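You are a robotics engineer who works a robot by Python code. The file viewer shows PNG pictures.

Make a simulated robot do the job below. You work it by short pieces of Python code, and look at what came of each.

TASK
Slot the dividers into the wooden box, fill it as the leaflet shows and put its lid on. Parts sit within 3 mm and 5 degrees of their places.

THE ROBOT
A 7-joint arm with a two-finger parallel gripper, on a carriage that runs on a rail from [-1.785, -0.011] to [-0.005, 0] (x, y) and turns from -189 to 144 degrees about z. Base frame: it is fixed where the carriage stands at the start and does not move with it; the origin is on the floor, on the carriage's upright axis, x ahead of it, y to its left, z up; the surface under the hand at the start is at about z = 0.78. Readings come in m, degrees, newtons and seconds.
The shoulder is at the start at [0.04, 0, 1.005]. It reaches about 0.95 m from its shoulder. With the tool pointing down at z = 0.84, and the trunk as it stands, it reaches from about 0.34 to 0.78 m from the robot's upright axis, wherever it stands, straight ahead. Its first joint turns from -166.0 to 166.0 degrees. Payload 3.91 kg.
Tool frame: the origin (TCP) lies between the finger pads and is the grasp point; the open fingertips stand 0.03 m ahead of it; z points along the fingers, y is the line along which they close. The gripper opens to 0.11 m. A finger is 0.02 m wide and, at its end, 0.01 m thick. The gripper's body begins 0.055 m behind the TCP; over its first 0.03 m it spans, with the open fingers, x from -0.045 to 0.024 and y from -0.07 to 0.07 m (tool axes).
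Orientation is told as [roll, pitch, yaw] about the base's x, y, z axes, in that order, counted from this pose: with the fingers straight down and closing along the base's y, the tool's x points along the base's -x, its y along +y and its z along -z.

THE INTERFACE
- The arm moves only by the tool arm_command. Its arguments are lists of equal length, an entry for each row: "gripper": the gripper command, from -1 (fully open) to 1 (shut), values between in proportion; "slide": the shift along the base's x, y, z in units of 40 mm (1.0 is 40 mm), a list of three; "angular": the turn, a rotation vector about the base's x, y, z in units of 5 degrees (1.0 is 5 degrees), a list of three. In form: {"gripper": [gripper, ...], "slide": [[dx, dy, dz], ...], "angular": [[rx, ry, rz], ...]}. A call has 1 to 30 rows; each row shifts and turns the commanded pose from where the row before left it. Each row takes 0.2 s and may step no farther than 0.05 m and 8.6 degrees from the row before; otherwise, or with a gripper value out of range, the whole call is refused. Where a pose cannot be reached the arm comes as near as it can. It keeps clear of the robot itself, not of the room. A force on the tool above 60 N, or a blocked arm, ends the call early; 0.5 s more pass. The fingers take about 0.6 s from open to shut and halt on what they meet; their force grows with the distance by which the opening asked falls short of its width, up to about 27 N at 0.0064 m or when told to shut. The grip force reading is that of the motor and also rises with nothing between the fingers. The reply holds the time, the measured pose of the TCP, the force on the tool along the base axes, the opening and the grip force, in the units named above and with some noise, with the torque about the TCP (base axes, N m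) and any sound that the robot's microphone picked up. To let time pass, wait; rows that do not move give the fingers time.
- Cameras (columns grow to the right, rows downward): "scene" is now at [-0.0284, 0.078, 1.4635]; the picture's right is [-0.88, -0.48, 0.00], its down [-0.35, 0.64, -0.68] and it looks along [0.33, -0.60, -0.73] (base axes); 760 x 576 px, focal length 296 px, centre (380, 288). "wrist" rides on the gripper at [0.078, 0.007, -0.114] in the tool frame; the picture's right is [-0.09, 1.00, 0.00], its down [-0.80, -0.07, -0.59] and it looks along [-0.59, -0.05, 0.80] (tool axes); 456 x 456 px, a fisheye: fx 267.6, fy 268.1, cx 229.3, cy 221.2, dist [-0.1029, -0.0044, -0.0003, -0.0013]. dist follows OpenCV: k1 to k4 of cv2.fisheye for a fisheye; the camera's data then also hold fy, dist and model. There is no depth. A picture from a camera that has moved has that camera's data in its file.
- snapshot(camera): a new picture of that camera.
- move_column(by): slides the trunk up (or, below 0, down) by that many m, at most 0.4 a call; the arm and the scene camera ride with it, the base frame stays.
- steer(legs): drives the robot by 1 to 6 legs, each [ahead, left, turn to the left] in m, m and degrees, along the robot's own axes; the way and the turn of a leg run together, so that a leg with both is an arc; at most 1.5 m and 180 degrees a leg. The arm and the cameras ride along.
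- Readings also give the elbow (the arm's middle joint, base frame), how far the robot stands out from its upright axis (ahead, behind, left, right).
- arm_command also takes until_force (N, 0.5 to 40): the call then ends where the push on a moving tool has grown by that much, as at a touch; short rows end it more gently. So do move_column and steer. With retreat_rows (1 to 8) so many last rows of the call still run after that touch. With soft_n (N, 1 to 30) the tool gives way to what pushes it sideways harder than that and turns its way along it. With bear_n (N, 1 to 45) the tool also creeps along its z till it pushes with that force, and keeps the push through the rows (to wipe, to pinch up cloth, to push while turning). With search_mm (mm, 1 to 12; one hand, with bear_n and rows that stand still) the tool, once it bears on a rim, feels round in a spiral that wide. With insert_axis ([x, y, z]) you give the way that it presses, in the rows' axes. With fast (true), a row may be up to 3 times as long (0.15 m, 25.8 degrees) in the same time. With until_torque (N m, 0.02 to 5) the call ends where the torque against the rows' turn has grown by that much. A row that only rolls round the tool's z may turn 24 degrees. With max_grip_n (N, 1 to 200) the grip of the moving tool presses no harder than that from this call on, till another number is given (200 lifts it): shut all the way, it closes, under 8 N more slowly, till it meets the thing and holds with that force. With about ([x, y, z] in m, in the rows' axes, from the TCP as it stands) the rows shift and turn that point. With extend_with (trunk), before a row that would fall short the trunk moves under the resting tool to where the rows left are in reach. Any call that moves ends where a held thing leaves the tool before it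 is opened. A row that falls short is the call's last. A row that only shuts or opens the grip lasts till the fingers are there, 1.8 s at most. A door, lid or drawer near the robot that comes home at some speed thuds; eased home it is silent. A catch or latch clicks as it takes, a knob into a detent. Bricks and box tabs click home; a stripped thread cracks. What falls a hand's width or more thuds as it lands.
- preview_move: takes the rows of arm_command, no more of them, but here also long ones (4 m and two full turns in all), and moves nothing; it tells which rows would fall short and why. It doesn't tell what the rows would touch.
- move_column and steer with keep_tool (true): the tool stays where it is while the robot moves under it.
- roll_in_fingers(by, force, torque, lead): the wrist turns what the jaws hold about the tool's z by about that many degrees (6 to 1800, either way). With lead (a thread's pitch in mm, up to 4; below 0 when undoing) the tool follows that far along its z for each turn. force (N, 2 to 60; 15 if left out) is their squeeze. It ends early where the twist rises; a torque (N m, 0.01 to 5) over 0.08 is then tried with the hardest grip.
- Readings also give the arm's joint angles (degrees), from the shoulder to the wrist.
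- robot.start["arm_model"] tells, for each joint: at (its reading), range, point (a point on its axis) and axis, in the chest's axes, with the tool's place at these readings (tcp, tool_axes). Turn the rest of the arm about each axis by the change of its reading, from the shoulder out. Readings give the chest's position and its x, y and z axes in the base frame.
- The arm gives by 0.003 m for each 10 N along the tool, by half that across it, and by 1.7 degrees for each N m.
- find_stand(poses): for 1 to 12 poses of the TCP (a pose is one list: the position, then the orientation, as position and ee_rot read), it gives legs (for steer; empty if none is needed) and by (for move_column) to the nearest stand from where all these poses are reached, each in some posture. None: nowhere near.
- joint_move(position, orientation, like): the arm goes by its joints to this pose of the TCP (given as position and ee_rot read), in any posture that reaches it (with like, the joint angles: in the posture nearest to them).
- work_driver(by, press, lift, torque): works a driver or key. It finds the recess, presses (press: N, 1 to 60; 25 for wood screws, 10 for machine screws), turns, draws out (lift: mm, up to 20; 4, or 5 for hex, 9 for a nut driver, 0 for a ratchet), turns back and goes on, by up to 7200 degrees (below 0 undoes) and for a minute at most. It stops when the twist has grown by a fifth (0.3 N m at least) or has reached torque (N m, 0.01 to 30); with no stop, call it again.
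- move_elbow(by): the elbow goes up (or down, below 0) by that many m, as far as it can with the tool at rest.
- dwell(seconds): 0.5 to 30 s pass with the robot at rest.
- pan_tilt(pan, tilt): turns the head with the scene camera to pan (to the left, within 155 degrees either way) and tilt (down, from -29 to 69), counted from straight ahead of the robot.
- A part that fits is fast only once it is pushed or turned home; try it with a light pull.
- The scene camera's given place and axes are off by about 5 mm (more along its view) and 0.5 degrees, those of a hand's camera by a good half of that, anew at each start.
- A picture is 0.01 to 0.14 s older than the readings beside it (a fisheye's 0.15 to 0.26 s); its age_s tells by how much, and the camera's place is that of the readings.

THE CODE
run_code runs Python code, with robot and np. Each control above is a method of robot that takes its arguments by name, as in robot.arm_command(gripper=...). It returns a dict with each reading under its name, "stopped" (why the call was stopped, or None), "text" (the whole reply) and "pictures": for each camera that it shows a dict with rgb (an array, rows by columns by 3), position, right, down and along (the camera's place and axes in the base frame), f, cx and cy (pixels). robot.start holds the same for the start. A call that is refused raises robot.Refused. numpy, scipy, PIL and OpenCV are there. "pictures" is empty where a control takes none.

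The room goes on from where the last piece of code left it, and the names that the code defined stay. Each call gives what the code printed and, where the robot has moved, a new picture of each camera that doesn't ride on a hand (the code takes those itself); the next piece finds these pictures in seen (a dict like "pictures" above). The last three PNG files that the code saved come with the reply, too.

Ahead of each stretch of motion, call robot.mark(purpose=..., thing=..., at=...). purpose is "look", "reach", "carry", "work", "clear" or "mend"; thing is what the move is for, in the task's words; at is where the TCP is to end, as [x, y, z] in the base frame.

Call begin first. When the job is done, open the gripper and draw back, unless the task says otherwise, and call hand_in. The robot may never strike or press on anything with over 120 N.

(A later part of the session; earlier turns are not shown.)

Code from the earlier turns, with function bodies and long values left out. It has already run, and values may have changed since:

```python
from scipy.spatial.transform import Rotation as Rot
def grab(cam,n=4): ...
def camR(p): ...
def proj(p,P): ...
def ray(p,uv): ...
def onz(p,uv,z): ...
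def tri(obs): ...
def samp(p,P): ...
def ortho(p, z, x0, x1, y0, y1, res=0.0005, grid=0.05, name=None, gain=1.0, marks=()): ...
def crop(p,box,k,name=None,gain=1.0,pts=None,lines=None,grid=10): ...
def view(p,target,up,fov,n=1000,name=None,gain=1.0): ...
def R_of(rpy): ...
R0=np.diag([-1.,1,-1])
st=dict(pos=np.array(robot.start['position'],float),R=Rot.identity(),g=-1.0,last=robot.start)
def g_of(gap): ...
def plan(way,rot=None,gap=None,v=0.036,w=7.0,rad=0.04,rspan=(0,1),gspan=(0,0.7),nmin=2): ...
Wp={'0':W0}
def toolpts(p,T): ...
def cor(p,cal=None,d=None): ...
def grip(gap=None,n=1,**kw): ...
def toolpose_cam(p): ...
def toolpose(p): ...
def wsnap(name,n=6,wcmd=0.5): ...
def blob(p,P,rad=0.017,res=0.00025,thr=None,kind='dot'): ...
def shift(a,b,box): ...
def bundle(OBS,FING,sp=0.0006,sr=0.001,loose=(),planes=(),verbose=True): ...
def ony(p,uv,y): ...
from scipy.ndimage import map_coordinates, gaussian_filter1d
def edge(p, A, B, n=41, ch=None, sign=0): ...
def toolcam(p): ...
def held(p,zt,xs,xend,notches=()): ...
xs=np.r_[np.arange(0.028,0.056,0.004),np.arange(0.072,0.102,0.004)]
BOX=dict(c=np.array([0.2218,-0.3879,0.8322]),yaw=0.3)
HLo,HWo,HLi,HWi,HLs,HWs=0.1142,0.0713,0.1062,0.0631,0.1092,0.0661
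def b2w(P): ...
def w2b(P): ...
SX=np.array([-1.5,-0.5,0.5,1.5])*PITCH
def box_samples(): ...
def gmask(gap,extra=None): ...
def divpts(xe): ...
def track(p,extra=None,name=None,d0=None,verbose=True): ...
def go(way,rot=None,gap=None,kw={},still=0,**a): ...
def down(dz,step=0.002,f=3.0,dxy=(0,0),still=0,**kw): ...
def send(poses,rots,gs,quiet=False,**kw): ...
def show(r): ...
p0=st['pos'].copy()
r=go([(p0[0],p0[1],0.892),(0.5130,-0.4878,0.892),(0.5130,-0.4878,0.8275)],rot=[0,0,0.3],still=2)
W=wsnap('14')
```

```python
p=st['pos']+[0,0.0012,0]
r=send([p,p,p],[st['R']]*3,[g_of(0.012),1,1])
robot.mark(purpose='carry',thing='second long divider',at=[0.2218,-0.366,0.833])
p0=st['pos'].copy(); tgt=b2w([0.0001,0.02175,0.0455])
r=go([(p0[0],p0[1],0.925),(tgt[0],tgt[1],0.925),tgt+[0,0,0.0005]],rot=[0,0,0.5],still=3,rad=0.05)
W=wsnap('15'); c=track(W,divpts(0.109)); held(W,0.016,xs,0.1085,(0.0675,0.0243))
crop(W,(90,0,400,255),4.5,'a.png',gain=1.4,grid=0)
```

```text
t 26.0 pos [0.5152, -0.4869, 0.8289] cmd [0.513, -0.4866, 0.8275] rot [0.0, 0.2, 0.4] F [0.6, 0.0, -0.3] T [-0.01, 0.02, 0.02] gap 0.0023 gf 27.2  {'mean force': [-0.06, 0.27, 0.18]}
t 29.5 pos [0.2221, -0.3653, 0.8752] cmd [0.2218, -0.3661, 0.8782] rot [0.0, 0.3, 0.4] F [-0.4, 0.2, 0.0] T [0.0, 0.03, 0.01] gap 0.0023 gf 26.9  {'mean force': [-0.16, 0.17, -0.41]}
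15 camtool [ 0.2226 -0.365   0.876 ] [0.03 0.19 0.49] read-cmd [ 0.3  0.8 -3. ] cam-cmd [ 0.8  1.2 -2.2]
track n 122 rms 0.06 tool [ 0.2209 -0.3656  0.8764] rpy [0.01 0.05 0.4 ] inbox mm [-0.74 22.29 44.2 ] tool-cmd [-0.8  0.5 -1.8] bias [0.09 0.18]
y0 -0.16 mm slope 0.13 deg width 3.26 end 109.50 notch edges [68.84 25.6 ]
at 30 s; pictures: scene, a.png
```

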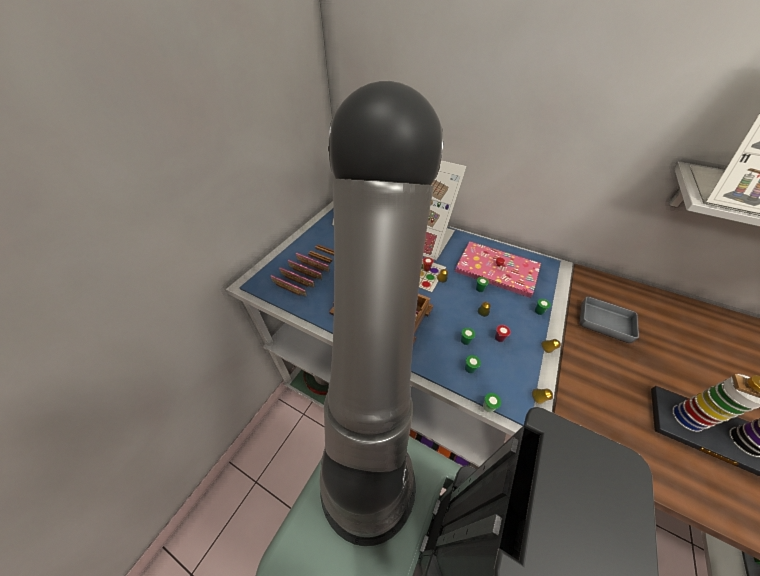

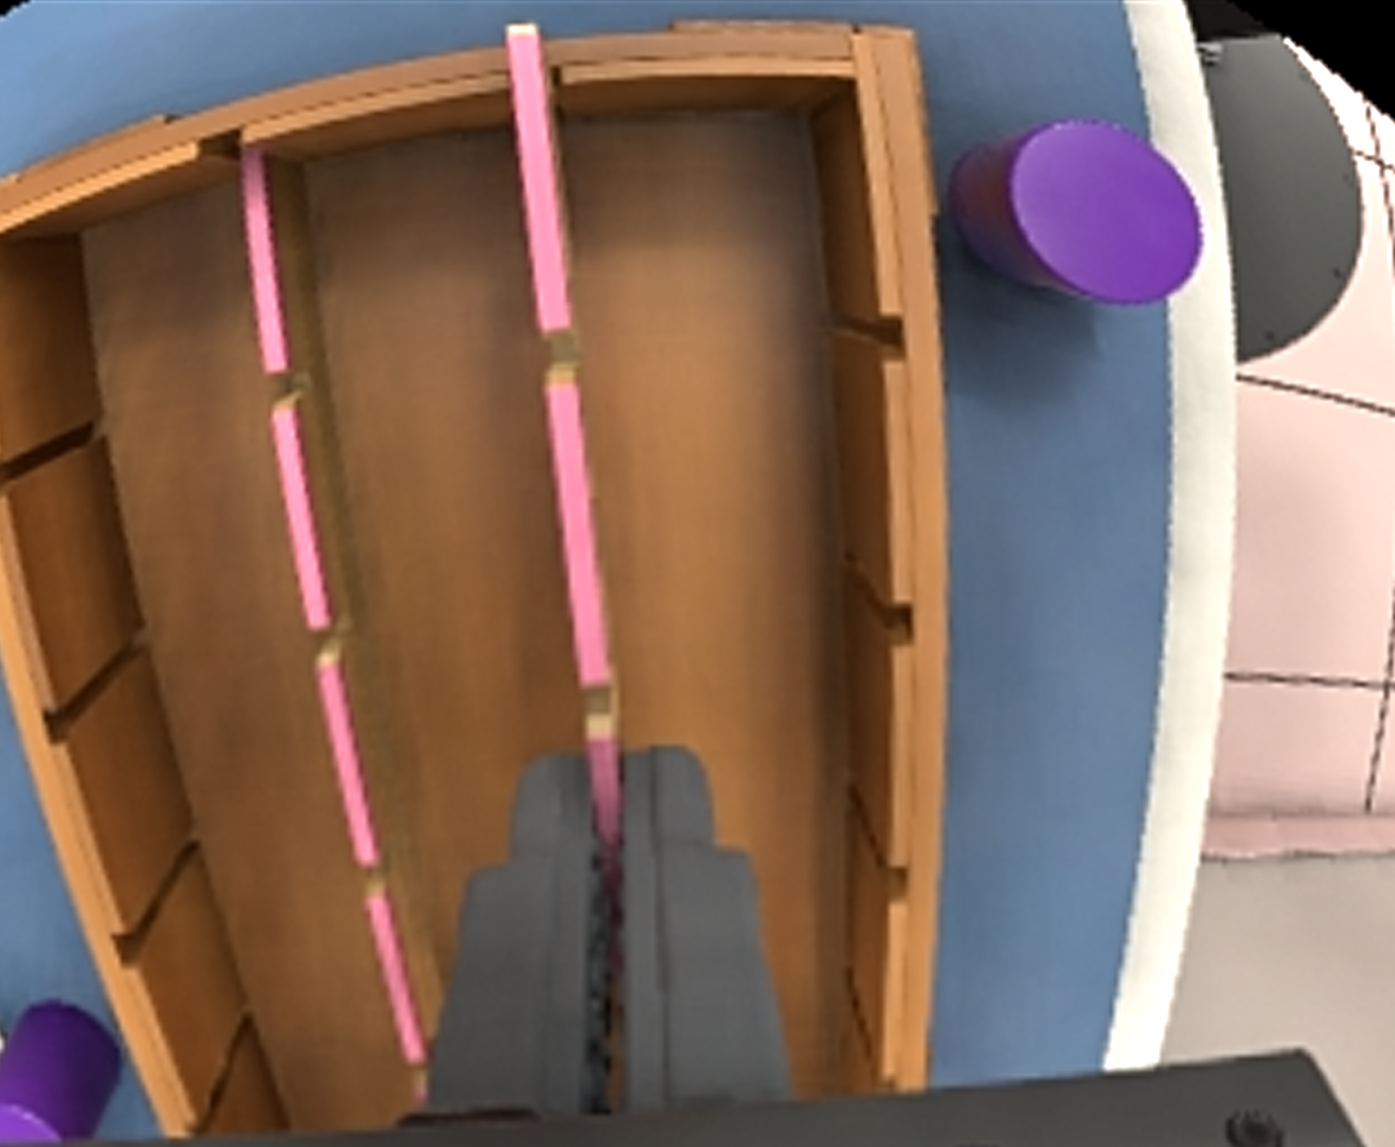

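```python
cnt=[20]
def align(tx,ty,tz,extra,c,tol=(0.0004,0.0009),yaw=None,nmax=3):
    # small corrections in the box's frame, measured by the hand camera
    for i in range(nmax):
        e=np.array([tx,ty,tz])-w2b(c['t'])
        if abs(e[0])<=tol[0] and abs(e[1])<=tol[1] and e[2]>-0.0012: return c,True
        e[2]=min(e[2],0); rot=None
        if yaw is not None:
            dy=yaw-Rot.from_matrix(c['Rt']@R0).as_euler('xyz',degrees=True)[2]
            if abs(dy)>0.2: rot=Rot.from_euler('z',dy,degrees=True)*st['R']
        go([st['pos']+Rot.from_euler('z',BOX['yaw'],degrees=True).apply(e)],rot=rot,still=2)
        cnt[0]+=1; c=track(wsnap(str(cnt[0])),extra)
    e=np.array([tx,ty,tz])-w2b(c['t'])
    return c,bool(abs(e[0])<=tol[0] and abs(e[1])<=tol[1])
c,ok=align(0.00105,0.02175,0.042,divpts(0.11),c,yaw=0.43); print(ok)
```

```text
t 30.4 pos [0.2259, -0.3673, 0.8747] cmd [0.2236, -0.3667, 0.876] rot [0.0, 0.3, 0.4] F [0.3, -0.1, -0.1] T [-0.01, -0.04, -0.02] gap 0.0023 gf 26.7  {'mean force': [0.55, -0.18, -0.56]}
21 camtool [ 0.225  -0.3668  0.8741] [-0.09  0.18  0.48] read-cmd [ 2.3 -0.6 -1.3] cam-cmd [ 1.4 -0.2 -1.9]
track n 123 rms 0.06 tool [ 0.2238 -0.3665  0.8756] rpy [-0.05 -0.03  0.42] inbox mm [ 2.09 21.38 43.36] tool-cmd [ 0.2  0.2 -0.4] bias [0.08 0.19]
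t 31.3 pos [0.2243, -0.3665, 0.8742] cmd [0.2225, -0.3663, 0.8746] rot [0.0, 0.3, 0.4] F [-0.1, 0.3, 0.5] T [0.03, -0.03, 0.01] gap 0.0023 gf 27.3  {'mean force': [-0.18, -0.21, 0.01]}
22 camtool [ 0.224  -0.3662  0.8735] [-0.21  0.17  0.56] read-cmd [ 1.8 -0.2 -0.4] cam-cmd [ 1.5  0.1 -1.1]
track n 121 rms 0.05 tool [ 0.2235 -0.3657  0.8743] rpy [-0.1  -0.06  0.41] inbox mm [ 1.83 22.14 42.09] tool-cmd [ 1.   0.6 -0.4] bias [0.09 0.16]
t 32.2 pos [0.2233, -0.367, 0.8751] cmd [0.2218, -0.3667, 0.8746] rot [0.0, 0.3, 0.4] F [-0.1, -0.2, -0.1] T [-0.02, 0.03, 0.02] gap 0.0023 gf 27.1  {'mean force': [-0.33, -0.06, -0.18]}
23 camtool [ 0.2247 -0.3657  0.8743] [-0.01  0.18  0.64] read-cmd [ 1.5 -0.3  0.5] cam-cmd [ 3.   1.  -0.3]
track n 122 rms 0.06 tool [ 0.2226 -0.3661  0.8744] rpy [-0.01 -0.    0.4 ] inbox mm [ 0.87 21.78 42.17] tool-cmd [ 0.8  0.6 -0.2] bias [0.09 0.13]
True
at 32 s; pictures: scene
```

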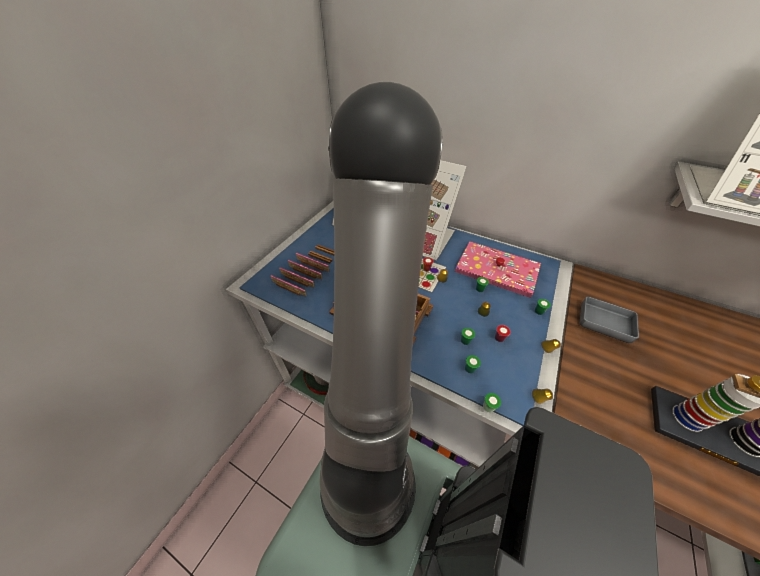

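```python
r=down(0.008,step=0.002,f=3)
if not r['stopped']: r=down(0.040,step=0.004,f=7)
W=wsnap('24'); c=track(W,divpts(0.11)); held(W,0.016,xs,0.1095,(0.0688,0.0256))
crop(W,(90,0,400,255),4.5,'a.png',gain=1.4,grid=0)
```

```text
t 33.5 pos [0.223, -0.3667, 0.8657] cmd [0.2218, -0.3667, 0.8666] rot [0.0, 0.3, 0.4] F [2.6, 1.4, 0.8] T [0.01, 0.02, -0.07] gap 0.0023 gf 27.2  {}
t 36.1 pos [0.223, -0.3678, 0.8331] cmd [0.2218, -0.3667, 0.8331] rot [0.0, 0.3, 0.3] F [-0.5, -0.3, 0.6] T [0.01, 0.03, -0.02] gap 0.0023 gf 27.2 STOP stopped in row 10: the force on the tool changed by as much as was asked; t {}
24 camtool [ 0.2224 -0.3675  0.8326] [-0.08  0.23  0.48] read-cmd [ 1.2 -1.1  0. ] cam-cmd [ 0.6 -0.8 -0.5]
track n 86 rms 0.05 tool [ 0.2219 -0.3666  0.8331] rpy [-0.04  0.03  0.42] inbox mm [ 0.2  21.32  0.93] tool-cmd [0.1 0.1 0. ] bias [0.11 0.22]
y0 -0.13 mm slope 0.12 deg width 3.21 end 109.43 notch edges [68.85 25.64]
at 36 s; pictures: scene, a.png
```

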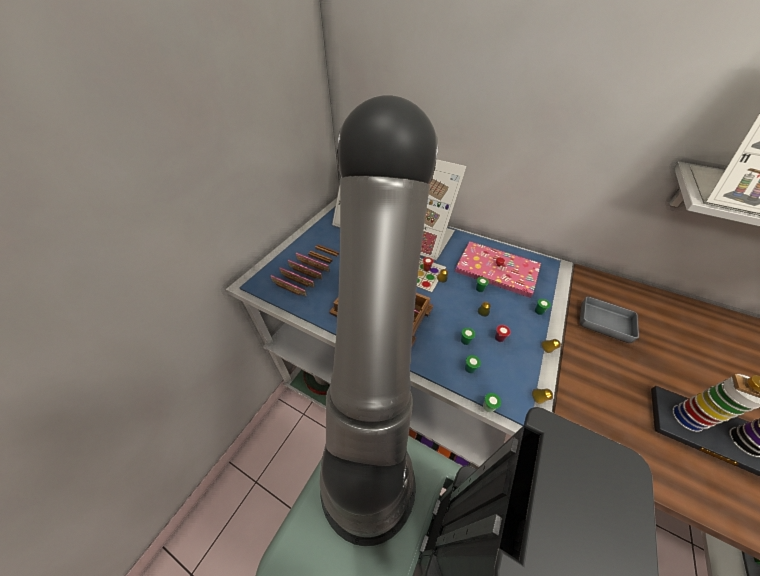

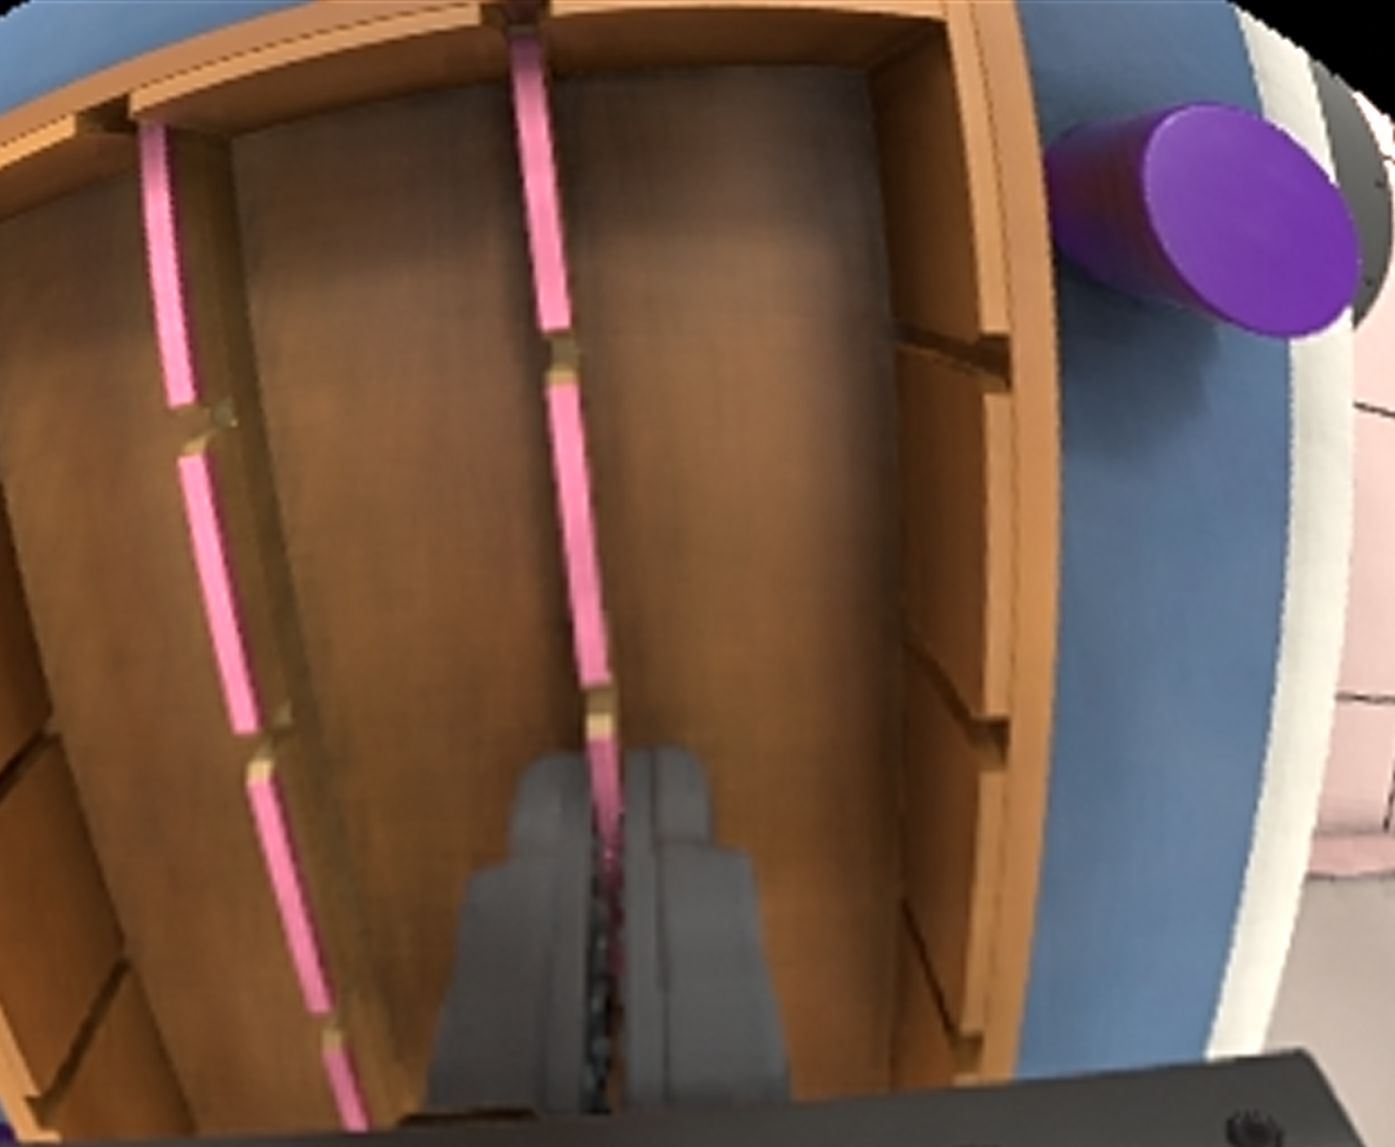

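```python
xs2=np.arange(0.018,0.061,0.003)
def fetch_short(y,prev,name):
    robot.mark(purpose='clear',thing=prev,at=[st['pos'][0],st['pos'][1],0.89])
    r=grip(0.02,n=1)
    robot.mark(purpose='reach',thing=name,at=[0.5125,y,0.8275])
    p0=st['pos'].copy()
    r=go([(p0[0],p0[1],0.897),(0.5125,y,0.897),(0.5125,y,0.8275)],rot=[0,0,0.3],still=2,rspan=(0.14,0.82))
    cnt[0]+=1; W=wsnap(str(cnt[0])); crop(W,(140,0,380,255),3,'a.png',gain=1.4,grid=0)
    return held(W,0.0165,xs2,0.066)
h=fetch_short(-0.4462,'second long divider','first short divider')
```

```text
t 36.6 pos [0.2229, -0.3678, 0.8331] cmd [0.2218, -0.3667, 0.8331] rot [0.0, 0.3, 0.3] F [0.8, -0.5, -0.5] T [-0.01, 0.02, 0.03] gap 0.0202 gf 0.0  {'mean force': [-0.03, -0.03, 0.33]}
t 39.9 pos [0.5181, -0.4448, 0.8269] cmd [0.5125, -0.4462, 0.8275] rot [0.0, 0.3, 0.3] F [0.2, 0.1, 0.8] T [-0.01, 0.03, 0.02] gap 0.0202 gf 0.1  {'mean force': [-0.22, 0.07, 0.01]}
24 camtool [ 0.5179 -0.4448  0.8264] [-0.03  0.23  0.4 ] read-cmd [ 5.6  1.4 -0.6] cam-cmd [ 5.4  1.4 -1.1]
y0 -0.39 mm slope 0.08 deg width 3.32 end 69.84 notch edges []
at 40 s; pictures: scene, a.png
```

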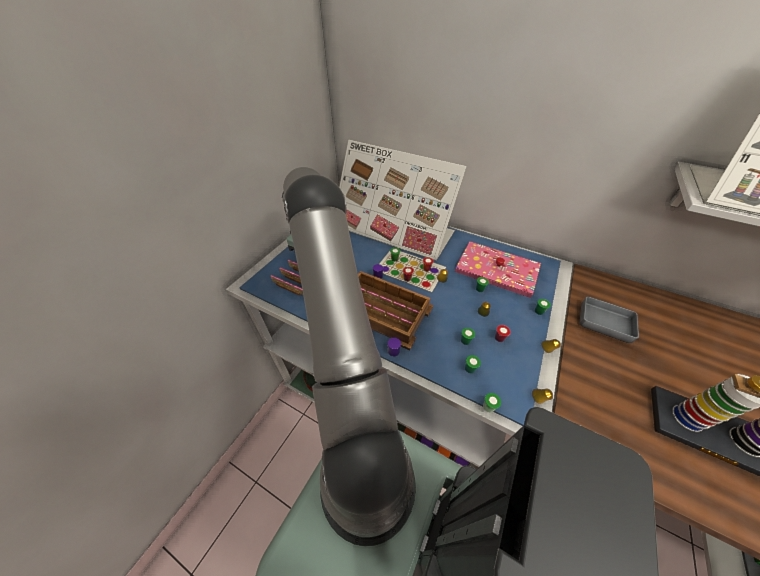

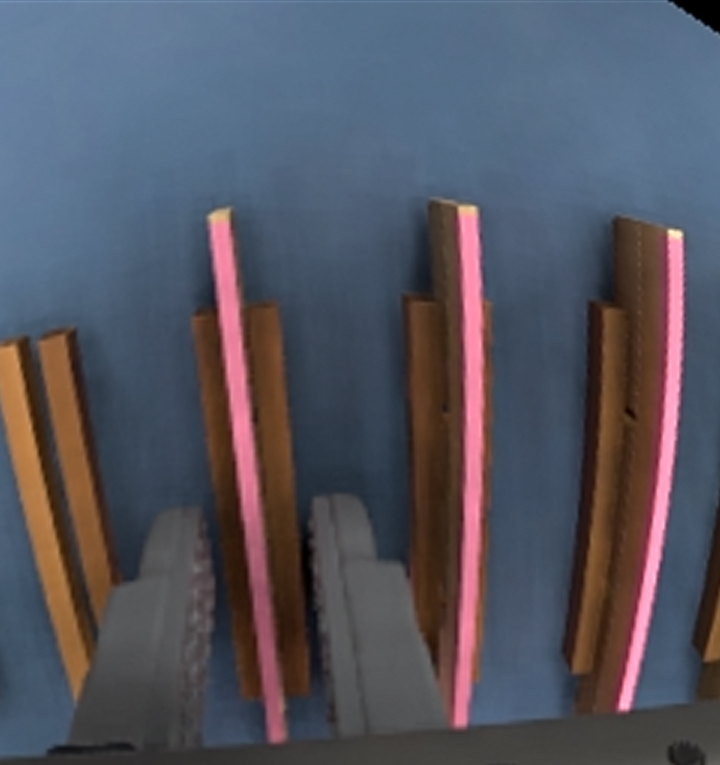

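```python
h=held(Wp['24'],0.0165,xs2,0.070); print(st['last']['joint angles'])
def grip_carry_short(h,ix,name,off=(0,0,0)):
    k,e,_=h
    p=st['pos']+[-(e-0.0657),k[1]+0.0002,0]
    r=send([(st['pos']+p)/2,p,p,p],[st['R']]*4,[g_of(0.016),g_of(0.012),1,1])
    tgt=b2w([SX[ix],0,0.047])+np.array(off)
    robot.mark(purpose='carry',thing=name,at=[tgt[0],tgt[1],0.833])
    p0=st['pos'].copy()
    r=go([(p0[0],p0[1],0.925),(tgt[0],tgt[1],0.925),tgt],rot=[0,0,-89.6],still=3,rad=0.05,rspan=(0.13,0.92)); print(r['joint angles'])
    cnt[0]+=1; W=wsnap(str(cnt[0])); c=track(W,divpts(0.068)); h=held(W,0.0165,xs2,0.066)
    crop(W,(0,0,456,260),3,'a.png',gain=1.4,grid=0)
    return c,h
c,h=grip_carry_short(h,0,'first short divider',off=(-0.001,0,0))
```

```text
y0 -0.39 mm slope 0.08 deg width 3.32 end 70.52 notch edges []
[47.4, 54.8, 8.1, 68.2, -8.0, 57.6, -38.8]
t 41.2 pos [0.5109, -0.447, 0.8264] cmd [0.5077, -0.4464, 0.8275] rot [-0.1, 0.1, 0.3] F [-0.1, -0.5, -0.3] T [-0.01, -0.01, 0.01] gap 0.0157 gf 27.1  {'mean force': [-0.08, -0.55, 0.13]}
t 45.7 pos [0.1576, -0.3884, 0.8778] cmd [0.1562, -0.3882, 0.8792] rot [-0.2, 0.0, -89.2] F [-0.6, 0.4, 0.0] T [0.01, 0.0, 0.03] gap 0.002 gf 27.0  {'mean force': [0.03, 0.04, -0.23]}
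[60.7, 20.2, -14.1, 124.2, 8.0, 36.5, 8.9]
25 camtool [ 0.1573 -0.3878  0.8766] [ -0.18   0.13 -89.3 ] read-cmd [ 1.4 -0.2 -1.4] cam-cmd [ 1.2  0.4 -2.6]
track n 113 rms 0.08 tool [ 0.1579 -0.3868  0.8774] rpy [-1.800e-01 -4.000e-02 -8.936e+01] inbox mm [-63.9    1.44  45.15] tool-cmd [ 1.7  1.4 -1.8] bias [-0.17  0.18]
y0 -0.20 mm slope 0.14 deg width 3.10 end 64.16 notch edges []
at 46 s; pictures: scene, a.png
```

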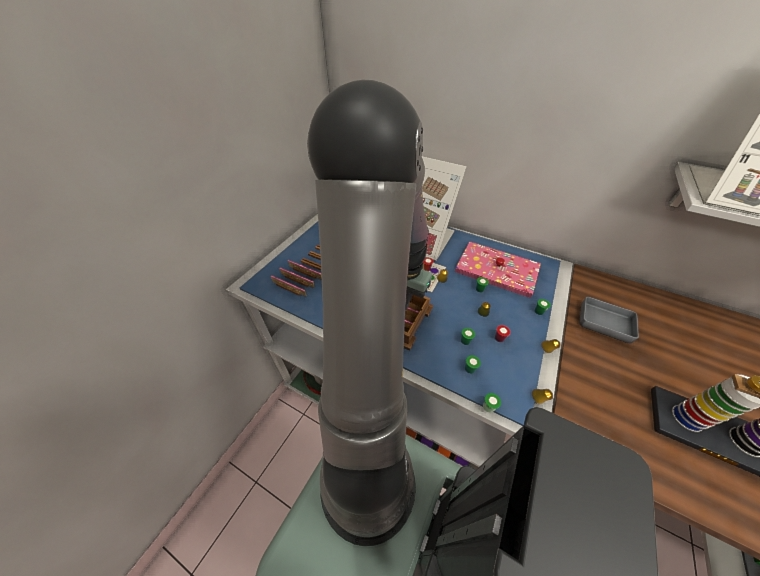

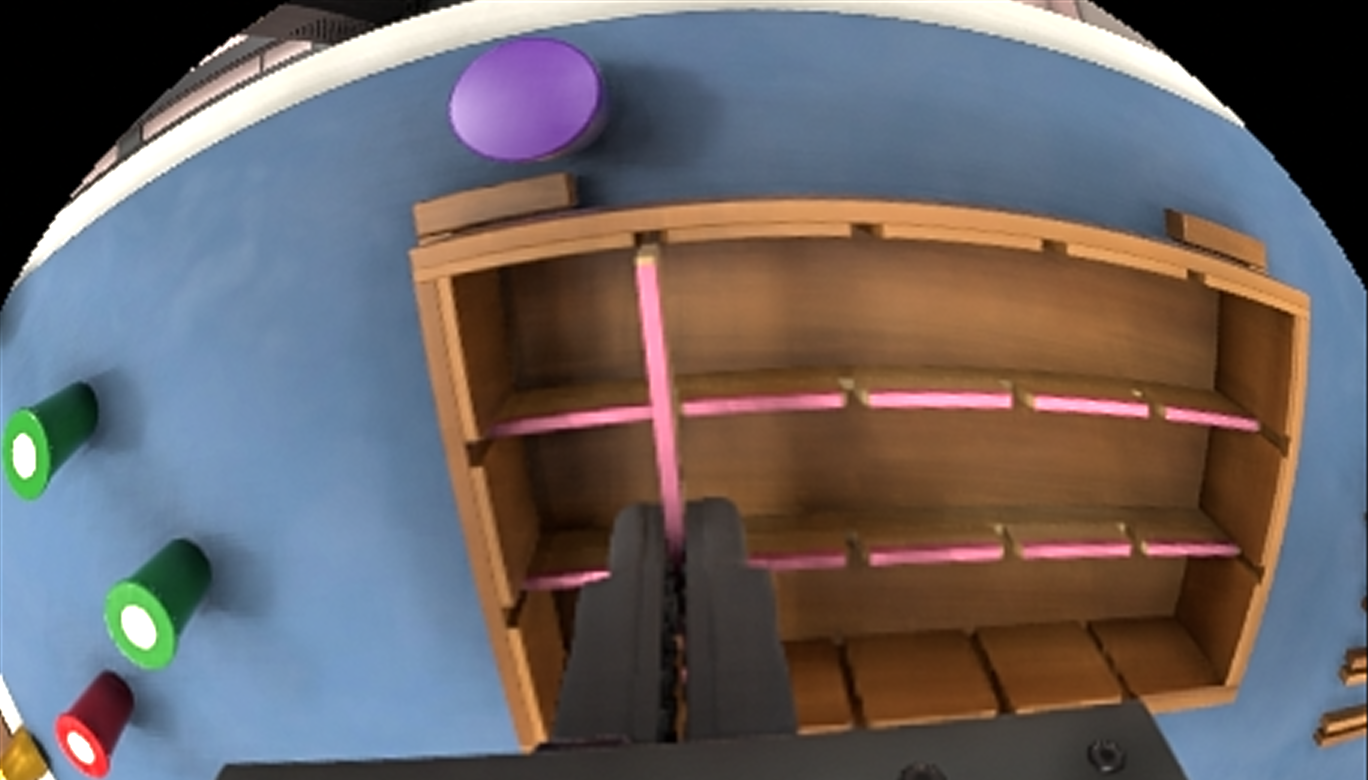

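```python
W=Wp['25']; q=toolcam(W)
crop(q,(195,65,245,115),20,'a.png',gain=1.5,grid=5,pts=[(x,0.004,0.0165) for x in(0.064,0.066,0.068)]+[(x,-0.005,0.0425) for x in(0.064,0.066,0.068)])
crop(toolcam(Wp['24']),(195,55,245,105),16,'b.png',gain=1.5,grid=5,pts=[(x,0.004,0.0165) for x in(0.068,0.070,0.072)])
crop(q,(190,150,260,255),9,'c.png',gain=2.2,grid=0,pts=[(0.01,0,z) for z in(0.0165,0.02,0.03)])
def prof(q,A,B,n):
    P=np.linspace(A,B,n); uv=proj(q,P)
    for p_,u in zip(P,uv): print((p_*1e3).round(1),[int(map_coordinates(q['rgb'][...,k],[[u[1]],[u[0]]],order=1)[0]) for k in range(3)])
prof(q,np.array([0.061,0,0.0165]),np.array([0.071,0,0.0165]),21)
```

```text
[61.   0.  16.5] [178, 135, 106]
[61.5  0.  16.5] [168, 135, 98]
[62.   0.  16.5] [139, 111, 77]
[62.5  0.  16.5] [113, 89, 61]
[63.   0.  16.5] [104, 81, 59]
[63.5  0.  16.5] [100, 79, 60]
[64.   0.  16.5] [86, 66, 49]
[64.5  0.  16.5] [57, 38, 24]
[65.   0.  16.5] [47, 29, 15]
[65.5  0.  16.5] [46, 27, 12]
[66.   0.  16.5] [48, 25, 7]
[66.5  0.  16.5] [75, 46, 24]
[67.   0.  16.5] [121, 86, 59]
[67.5  0.  16.5] [133, 94, 65]
[68.   0.  16.5] [135, 94, 63]
[68.5  0.  16.5] [137, 96, 64]
[69.   0.  16.5] [138, 97, 65]
[69.5  0.  16.5] [138, 98, 66]
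[70.   0.  16.5] [136, 98, 69]
[70.5  0.  16.5] [116, 85, 63]
[71.   0.  16.5] [69, 48, 38]
at 46 s; pictures: a.png, b.png, c.png
```

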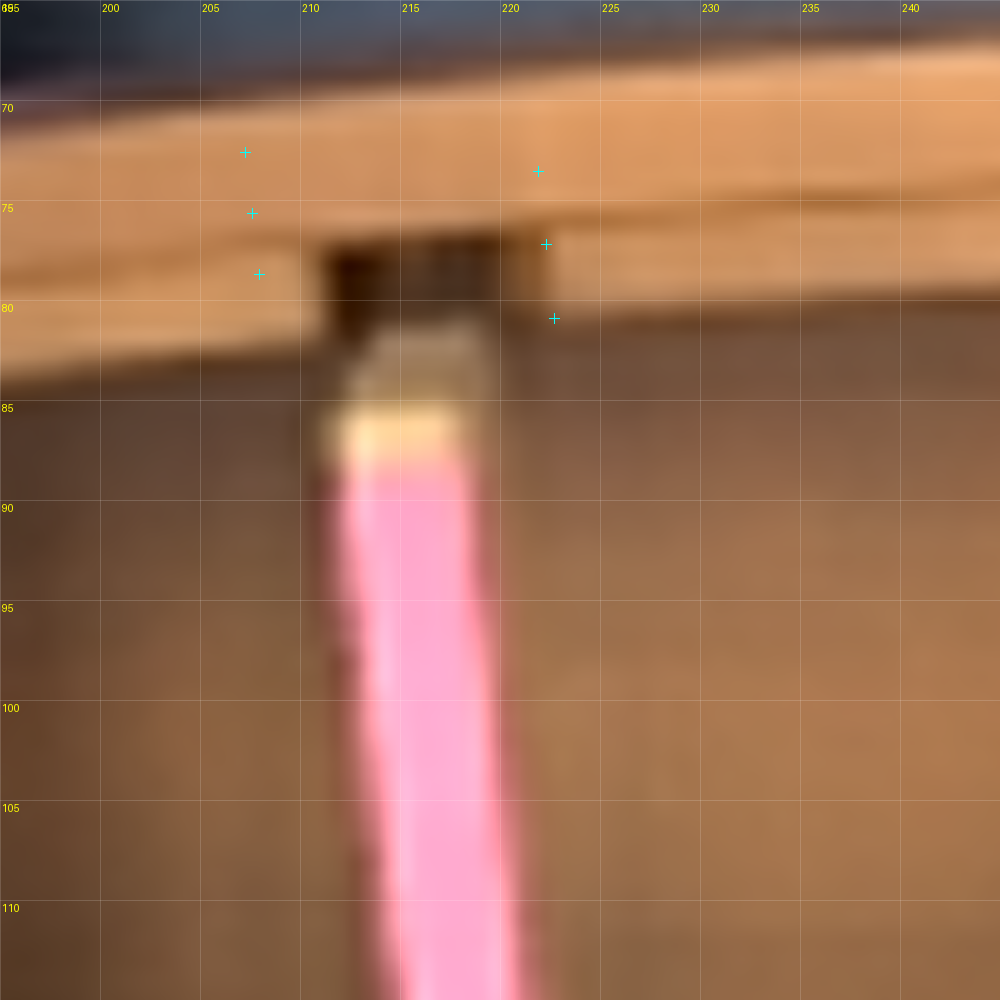

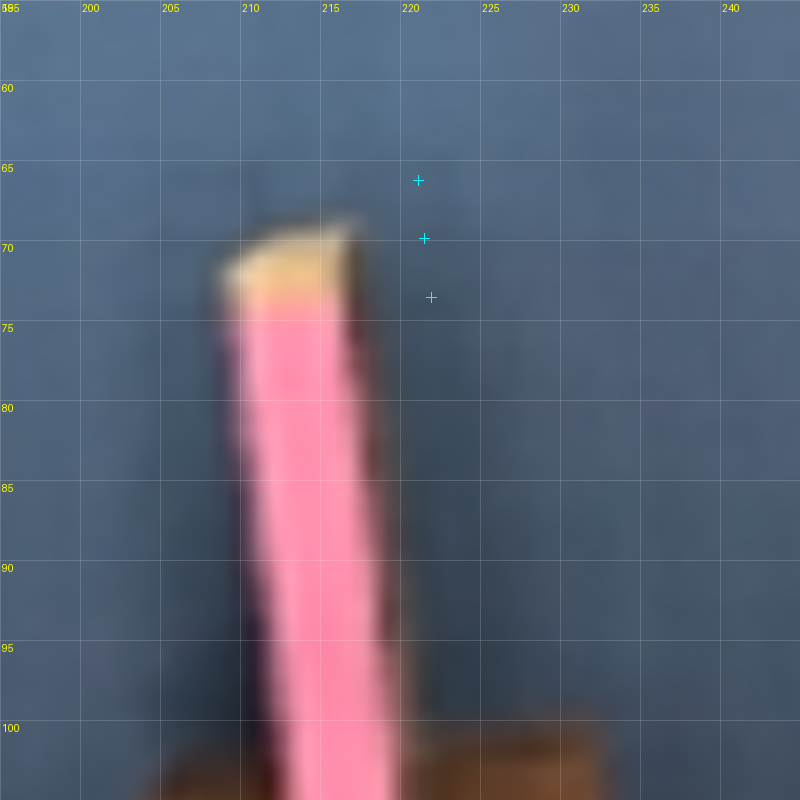

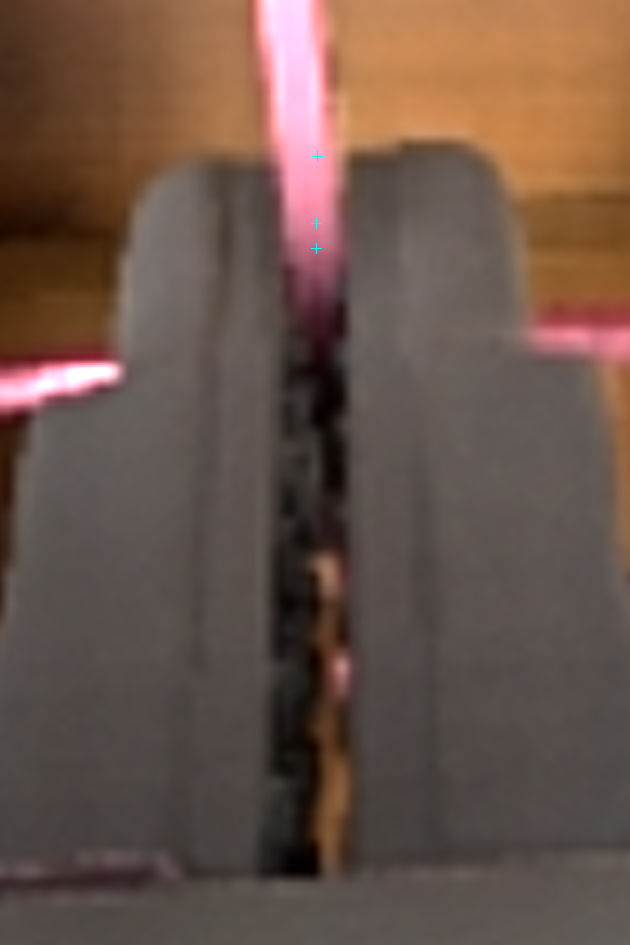

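```python
def align(tx,ty,tz,extra,c,tol=(0.0004,0.0009),yaw=None,nmax=3,gain=0.85):
    for i in range(nmax+1):
        e=np.array([tx,ty,tz])-w2b(c['t'])
        if abs(e[0])<=tol[0] and abs(e[1])<=tol[1] and e[2]>-0.002: return c,True
        if i==nmax: break
        e[2]=min(e[2],0); e[:2]*=gain; rot=None
        if yaw is not None:
            dy=yaw-Rot.from_matrix(c['Rt']@R0).as_euler('xyz',degrees=True)[2]
            if abs(dy)>0.25: rot=Rot.from_euler('z',dy,degrees=True)*st['R']
        go([st['pos']+Rot.from_euler('z',BOX['yaw'],degrees=True).apply(e)],rot=rot,still=2)
        cnt[0]+=1; c=track(wsnap(str(cnt[0])),extra)
    return c,False
def short_end(W):
    q=toolcam(W); xs_=np.arange(0.052,0.078,0.0001); P=np.stack([xs_,np.full_like(xs_,-0.0002),np.full_like(xs_,0.0165)],-1); uv=proj(q,P)
    v=np.stack([map_coordinates(q['rgb'][...,k],[uv[:,1],uv[:,0]],order=1) for k in range(3)],-1)
    pk=v[:,2]-v[:,1]; i=np.argmax(pk<0)   # pink turns to bare wood
    return xs_[i]
print(short_end(Wp['25']),short_end(Wp['24']))
def insert_short(c,ix,e):
    c,ok=align(SX[ix]+0.0002,0.0654-e,0.043,divpts(0.068),c,tol=(0.0008,0.0004),yaw=-89.57); print('aligned',ok)
    if not ok: return c
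    r=down(0.008,step=0.002,f=3)
    if not r['stopped']: r=down(0.041,step=0.004,f=7)
    cnt[0]+=1; W=wsnap(str(cnt[0])); c=track(W,divpts(0.068)); print('pink end',short_end(W))
    crop(W,(0,0,456,260),3,'a.png',gain=1.4,grid=0); return c
c=insert_short(c,0,0.06185)
```

```text
0.060300000000000235 0.06810000000000047
t 46.6 pos [0.1568, -0.3865, 0.8751] cmd [0.1557, -0.3864, 0.877] rot [-0.2, 0.0, -89.2] F [-0.5, -0.1, 0.0] T [-0.01, 0.03, -0.02] gap 0.002 gf 26.9  {'mean force': [-0.05, 0.9, 0.21]}
26 camtool [ 0.1568 -0.3869  0.8753] [-2.300e-01  4.000e-02 -8.934e+01] read-cmd [ 1.1 -0.1 -1.9] cam-cmd [ 1.2 -0.5 -1.8]
track n 113 rms 0.07 tool [ 0.1576 -0.3861  0.8756] rpy [ -0.22  -0.15 -89.33] inbox mm [-64.15   2.09  43.36] tool-cmd [ 2.   0.3 -1.5] bias [-0.16  0.2 ]
t 47.5 pos [0.1562, -0.3868, 0.8765] cmd [0.1554, -0.3852, 0.8767] rot [-0.2, 0.0, -89.2] F [0.1, 0.7, -0.1] T [0.0, 0.0, 0.0] gap 0.002 gf 26.7  {'mean force': [0.06, 0.13, -0.18]}
27 camtool [ 0.1552 -0.3858  0.8738] [ -0.12   0.09 -89.28] read-cmd [ 0.8 -1.6 -0.2] cam-cmd [-0.2 -0.6 -2.9]
track n 113 rms 0.08 tool [ 0.1561 -0.3857  0.8754] rpy [-1.600e-01  1.000e-02 -8.932e+01] inbox mm [-65.68   2.56  43.23] tool-cmd [ 0.7 -0.5 -1.3] bias [-0.18  0.24]
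t 48.4 pos [0.1576, -0.386, 0.876] cmd [0.1565, -0.3844, 0.8765] rot [-0.2, 0.0, -89.2] F [0.2, -0.2, 0.2] T [-0.02, -0.01, 0.03] gap 0.002 gf 26.6  {'mean force': [0.22, 0.28, -0.05]}
28 camtool [ 0.1579 -0.3854  0.8755] [-1.600e-01  5.000e-02 -8.932e+01] read-cmd [ 1.1 -1.6 -0.5] cam-cmd [ 1.5 -1.  -1. ]
track n 112 rms 0.08 tool [ 0.1576 -0.3849  0.8754] rpy [ -0.17  -0.   -89.32] inbox mm [-64.17   3.3   43.21] tool-cmd [ 1.2 -0.6 -1.1] bias [-0.16  0.22]
aligned True
t 49.6 pos [0.1577, -0.3861, 0.8739] cmd [0.1565, -0.3844, 0.8739] rot [-0.2, 0.0, -89.2] F [0.3, -0.8, -0.2] T [0.0, -0.01, 0.01] gap 0.002 gf 27.3 STOP stopped in row 3: the force on the tool changed by as much as was asked; th {}
29 camtool [ 0.1584 -0.3839  0.8724] [ -0.13   0.2  -89.31] read-cmd [ 1.2 -1.7  0. ] cam-cmd [ 1.9  0.5 -1.5]
track n 112 rms 0.07 tool [ 0.1576 -0.3842  0.8728] rpy [ -0.18  -0.25 -89.3 ] inbox mm [-64.19   4.06  40.59] tool-cmd [ 1.1  0.2 -1.1] bias [-0.11  0.15]
pink end 0.060300000000000235
at 50 s; pictures: scene, a.png
```

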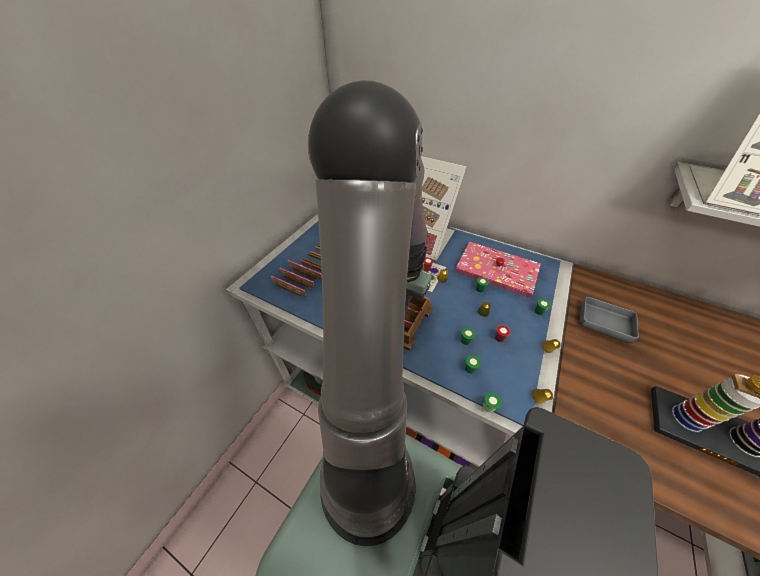

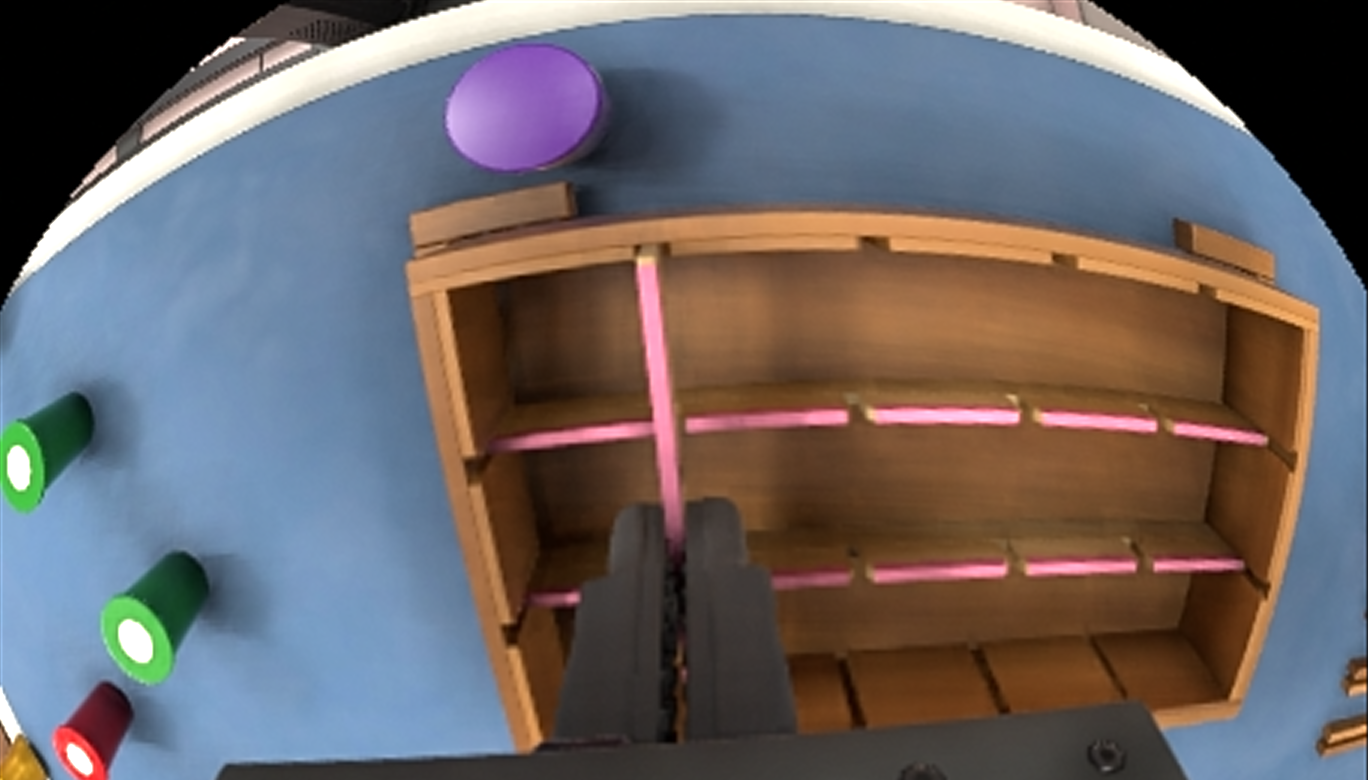

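```python
for n in('28','29'):
    q=toolcam(Wp[n]); crop(q,(195,65,245,105),16,'a%s.png'%n,gain=1.5,grid=5)
    cc=track(Wp[n],divpts(0.068))
    print('ends in box',[(w2b(cc['t']+cc['Rt']@np.array([x,-0.0002,0.0415]))*1e3).round(2) for x in(0.06185,0.06185-0.1308)])
ortho(cc,BOX['c'][2],0.10,0.345,-0.47,-0.305,res=0.00018,grid=0,name='b.png',gain=1.5,marks=[b2w([x,s*HWs,0]) for x in SX for s in(-1,1)])
```

```text
track n 112 rms 0.08 tool [ 0.1576 -0.3849  0.8754] rpy [ -0.17  -0.   -89.32] inbox mm [-64.17   3.3   43.21] tool-cmd [ 1.2 -0.6 -1.1] bias [-0.16  0.22]
ends in box [array([-64.91,  65.15,   1.71]), array([-64.03, -65.65,   1.71])]
track n 112 rms 0.07 tool [ 0.1576 -0.3842  0.8728] rpy [ -0.18  -0.25 -89.3 ] inbox mm [-64.19   4.06  40.59] tool-cmd [ 1.1  0.2 -1.1] bias [-0.11  0.15]
ends in box [array([-64.96,  65.72,  -1.18]), array([-64.04, -65.07,  -0.61])]
at 50 s; pictures: a28.png, a29.png, b.png
```

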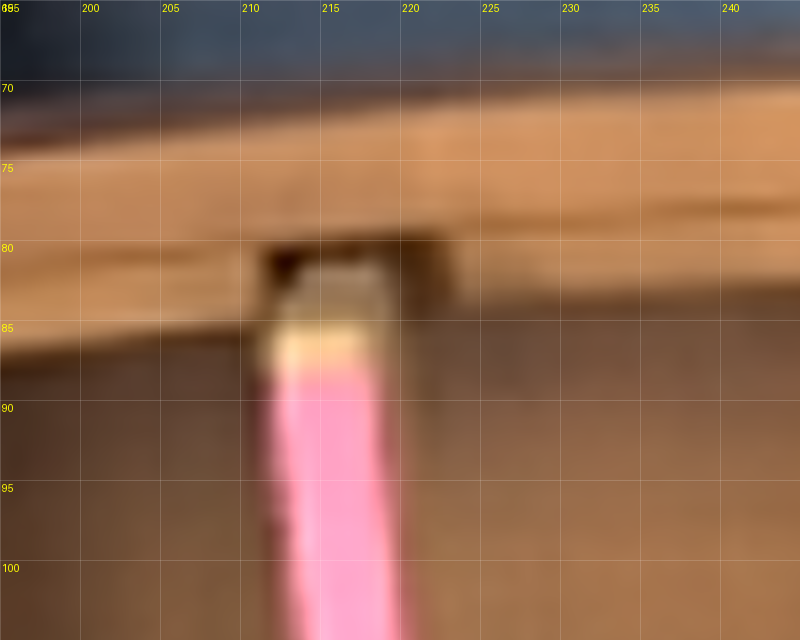

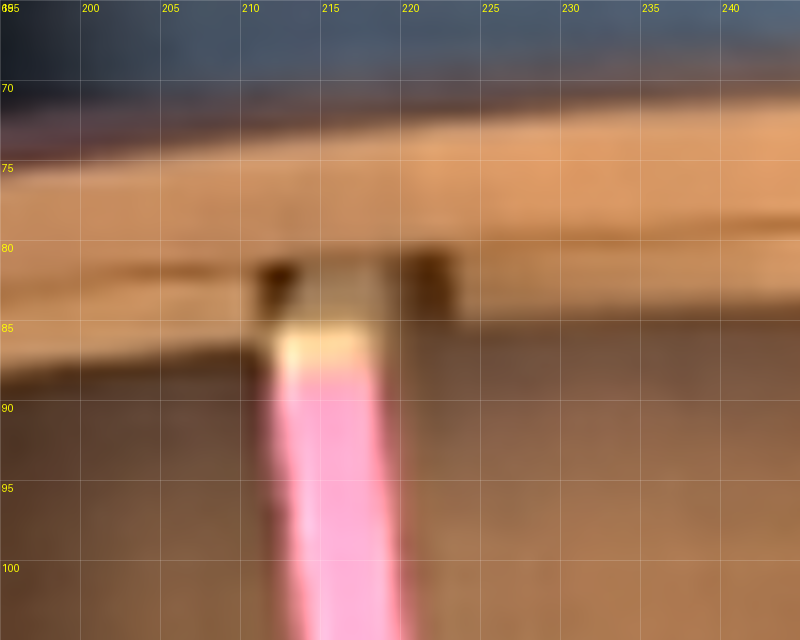

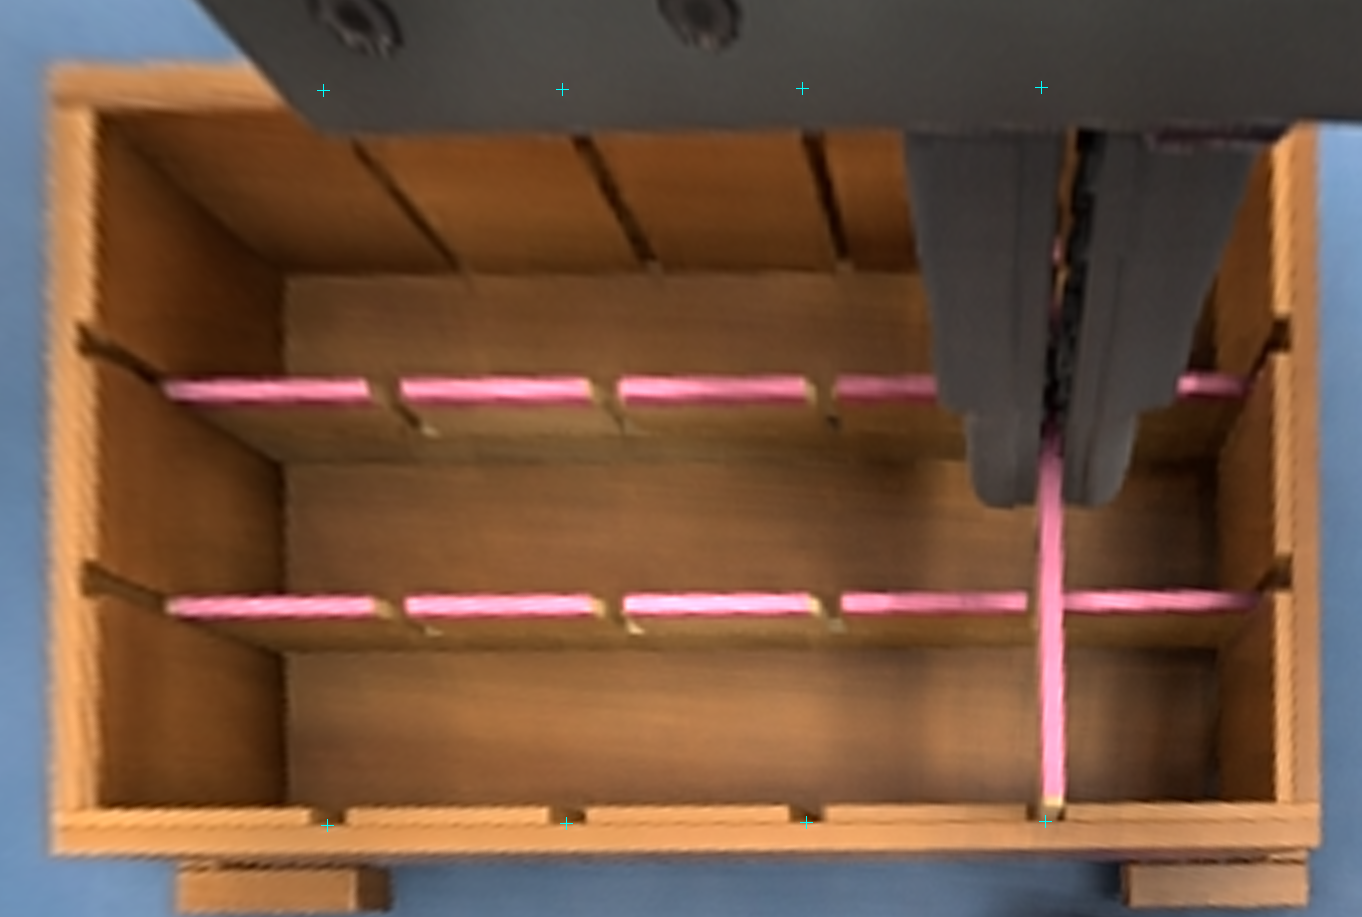

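```python
r=go([st['pos']+[0,-0.0007,0]],still=2)
cnt[0]+=1; W=wsnap(str(cnt[0])); c=track(W,divpts(0.068))
def ends(c,e): return [(w2b(c['t']+c['Rt']@np.array([x,-0.0002,0.0415]))*1e3).round(2) for x in(e,e-0.1308)]
print(ends(c,0.06185))
crop(W,(195,65,245,105),16,'a.png',gain=1.5,grid=5)
```

```text
t 50.4 pos [0.1577, -0.3862, 0.8739] cmd [0.1565, -0.3851, 0.8739] rot [-0.2, 0.0, -89.2] F [0.1, -0.1, 0.1] T [-0.05, 0.01, 0.0] gap 0.002 gf 26.8  {'mean force': [-0.01, -0.24, 0.02]}
30 camtool [ 0.1584 -0.384   0.8724] [ -0.13   0.19 -89.31] read-cmd [ 1.2 -1.1  0. ] cam-cmd [ 1.9  1.  -1.5]
track n 112 rms 0.08 tool [ 0.1576 -0.3844  0.8729] rpy [ -0.17  -0.14 -89.3 ] inbox mm [-64.19   3.81  40.7 ] tool-cmd [ 1.1  0.6 -1. ] bias [-0.13  0.18]
[array([-64.94,  65.56,  -0.94]), array([-64.03, -65.24,  -0.63])]
at 50 s; pictures: scene, a.png
```

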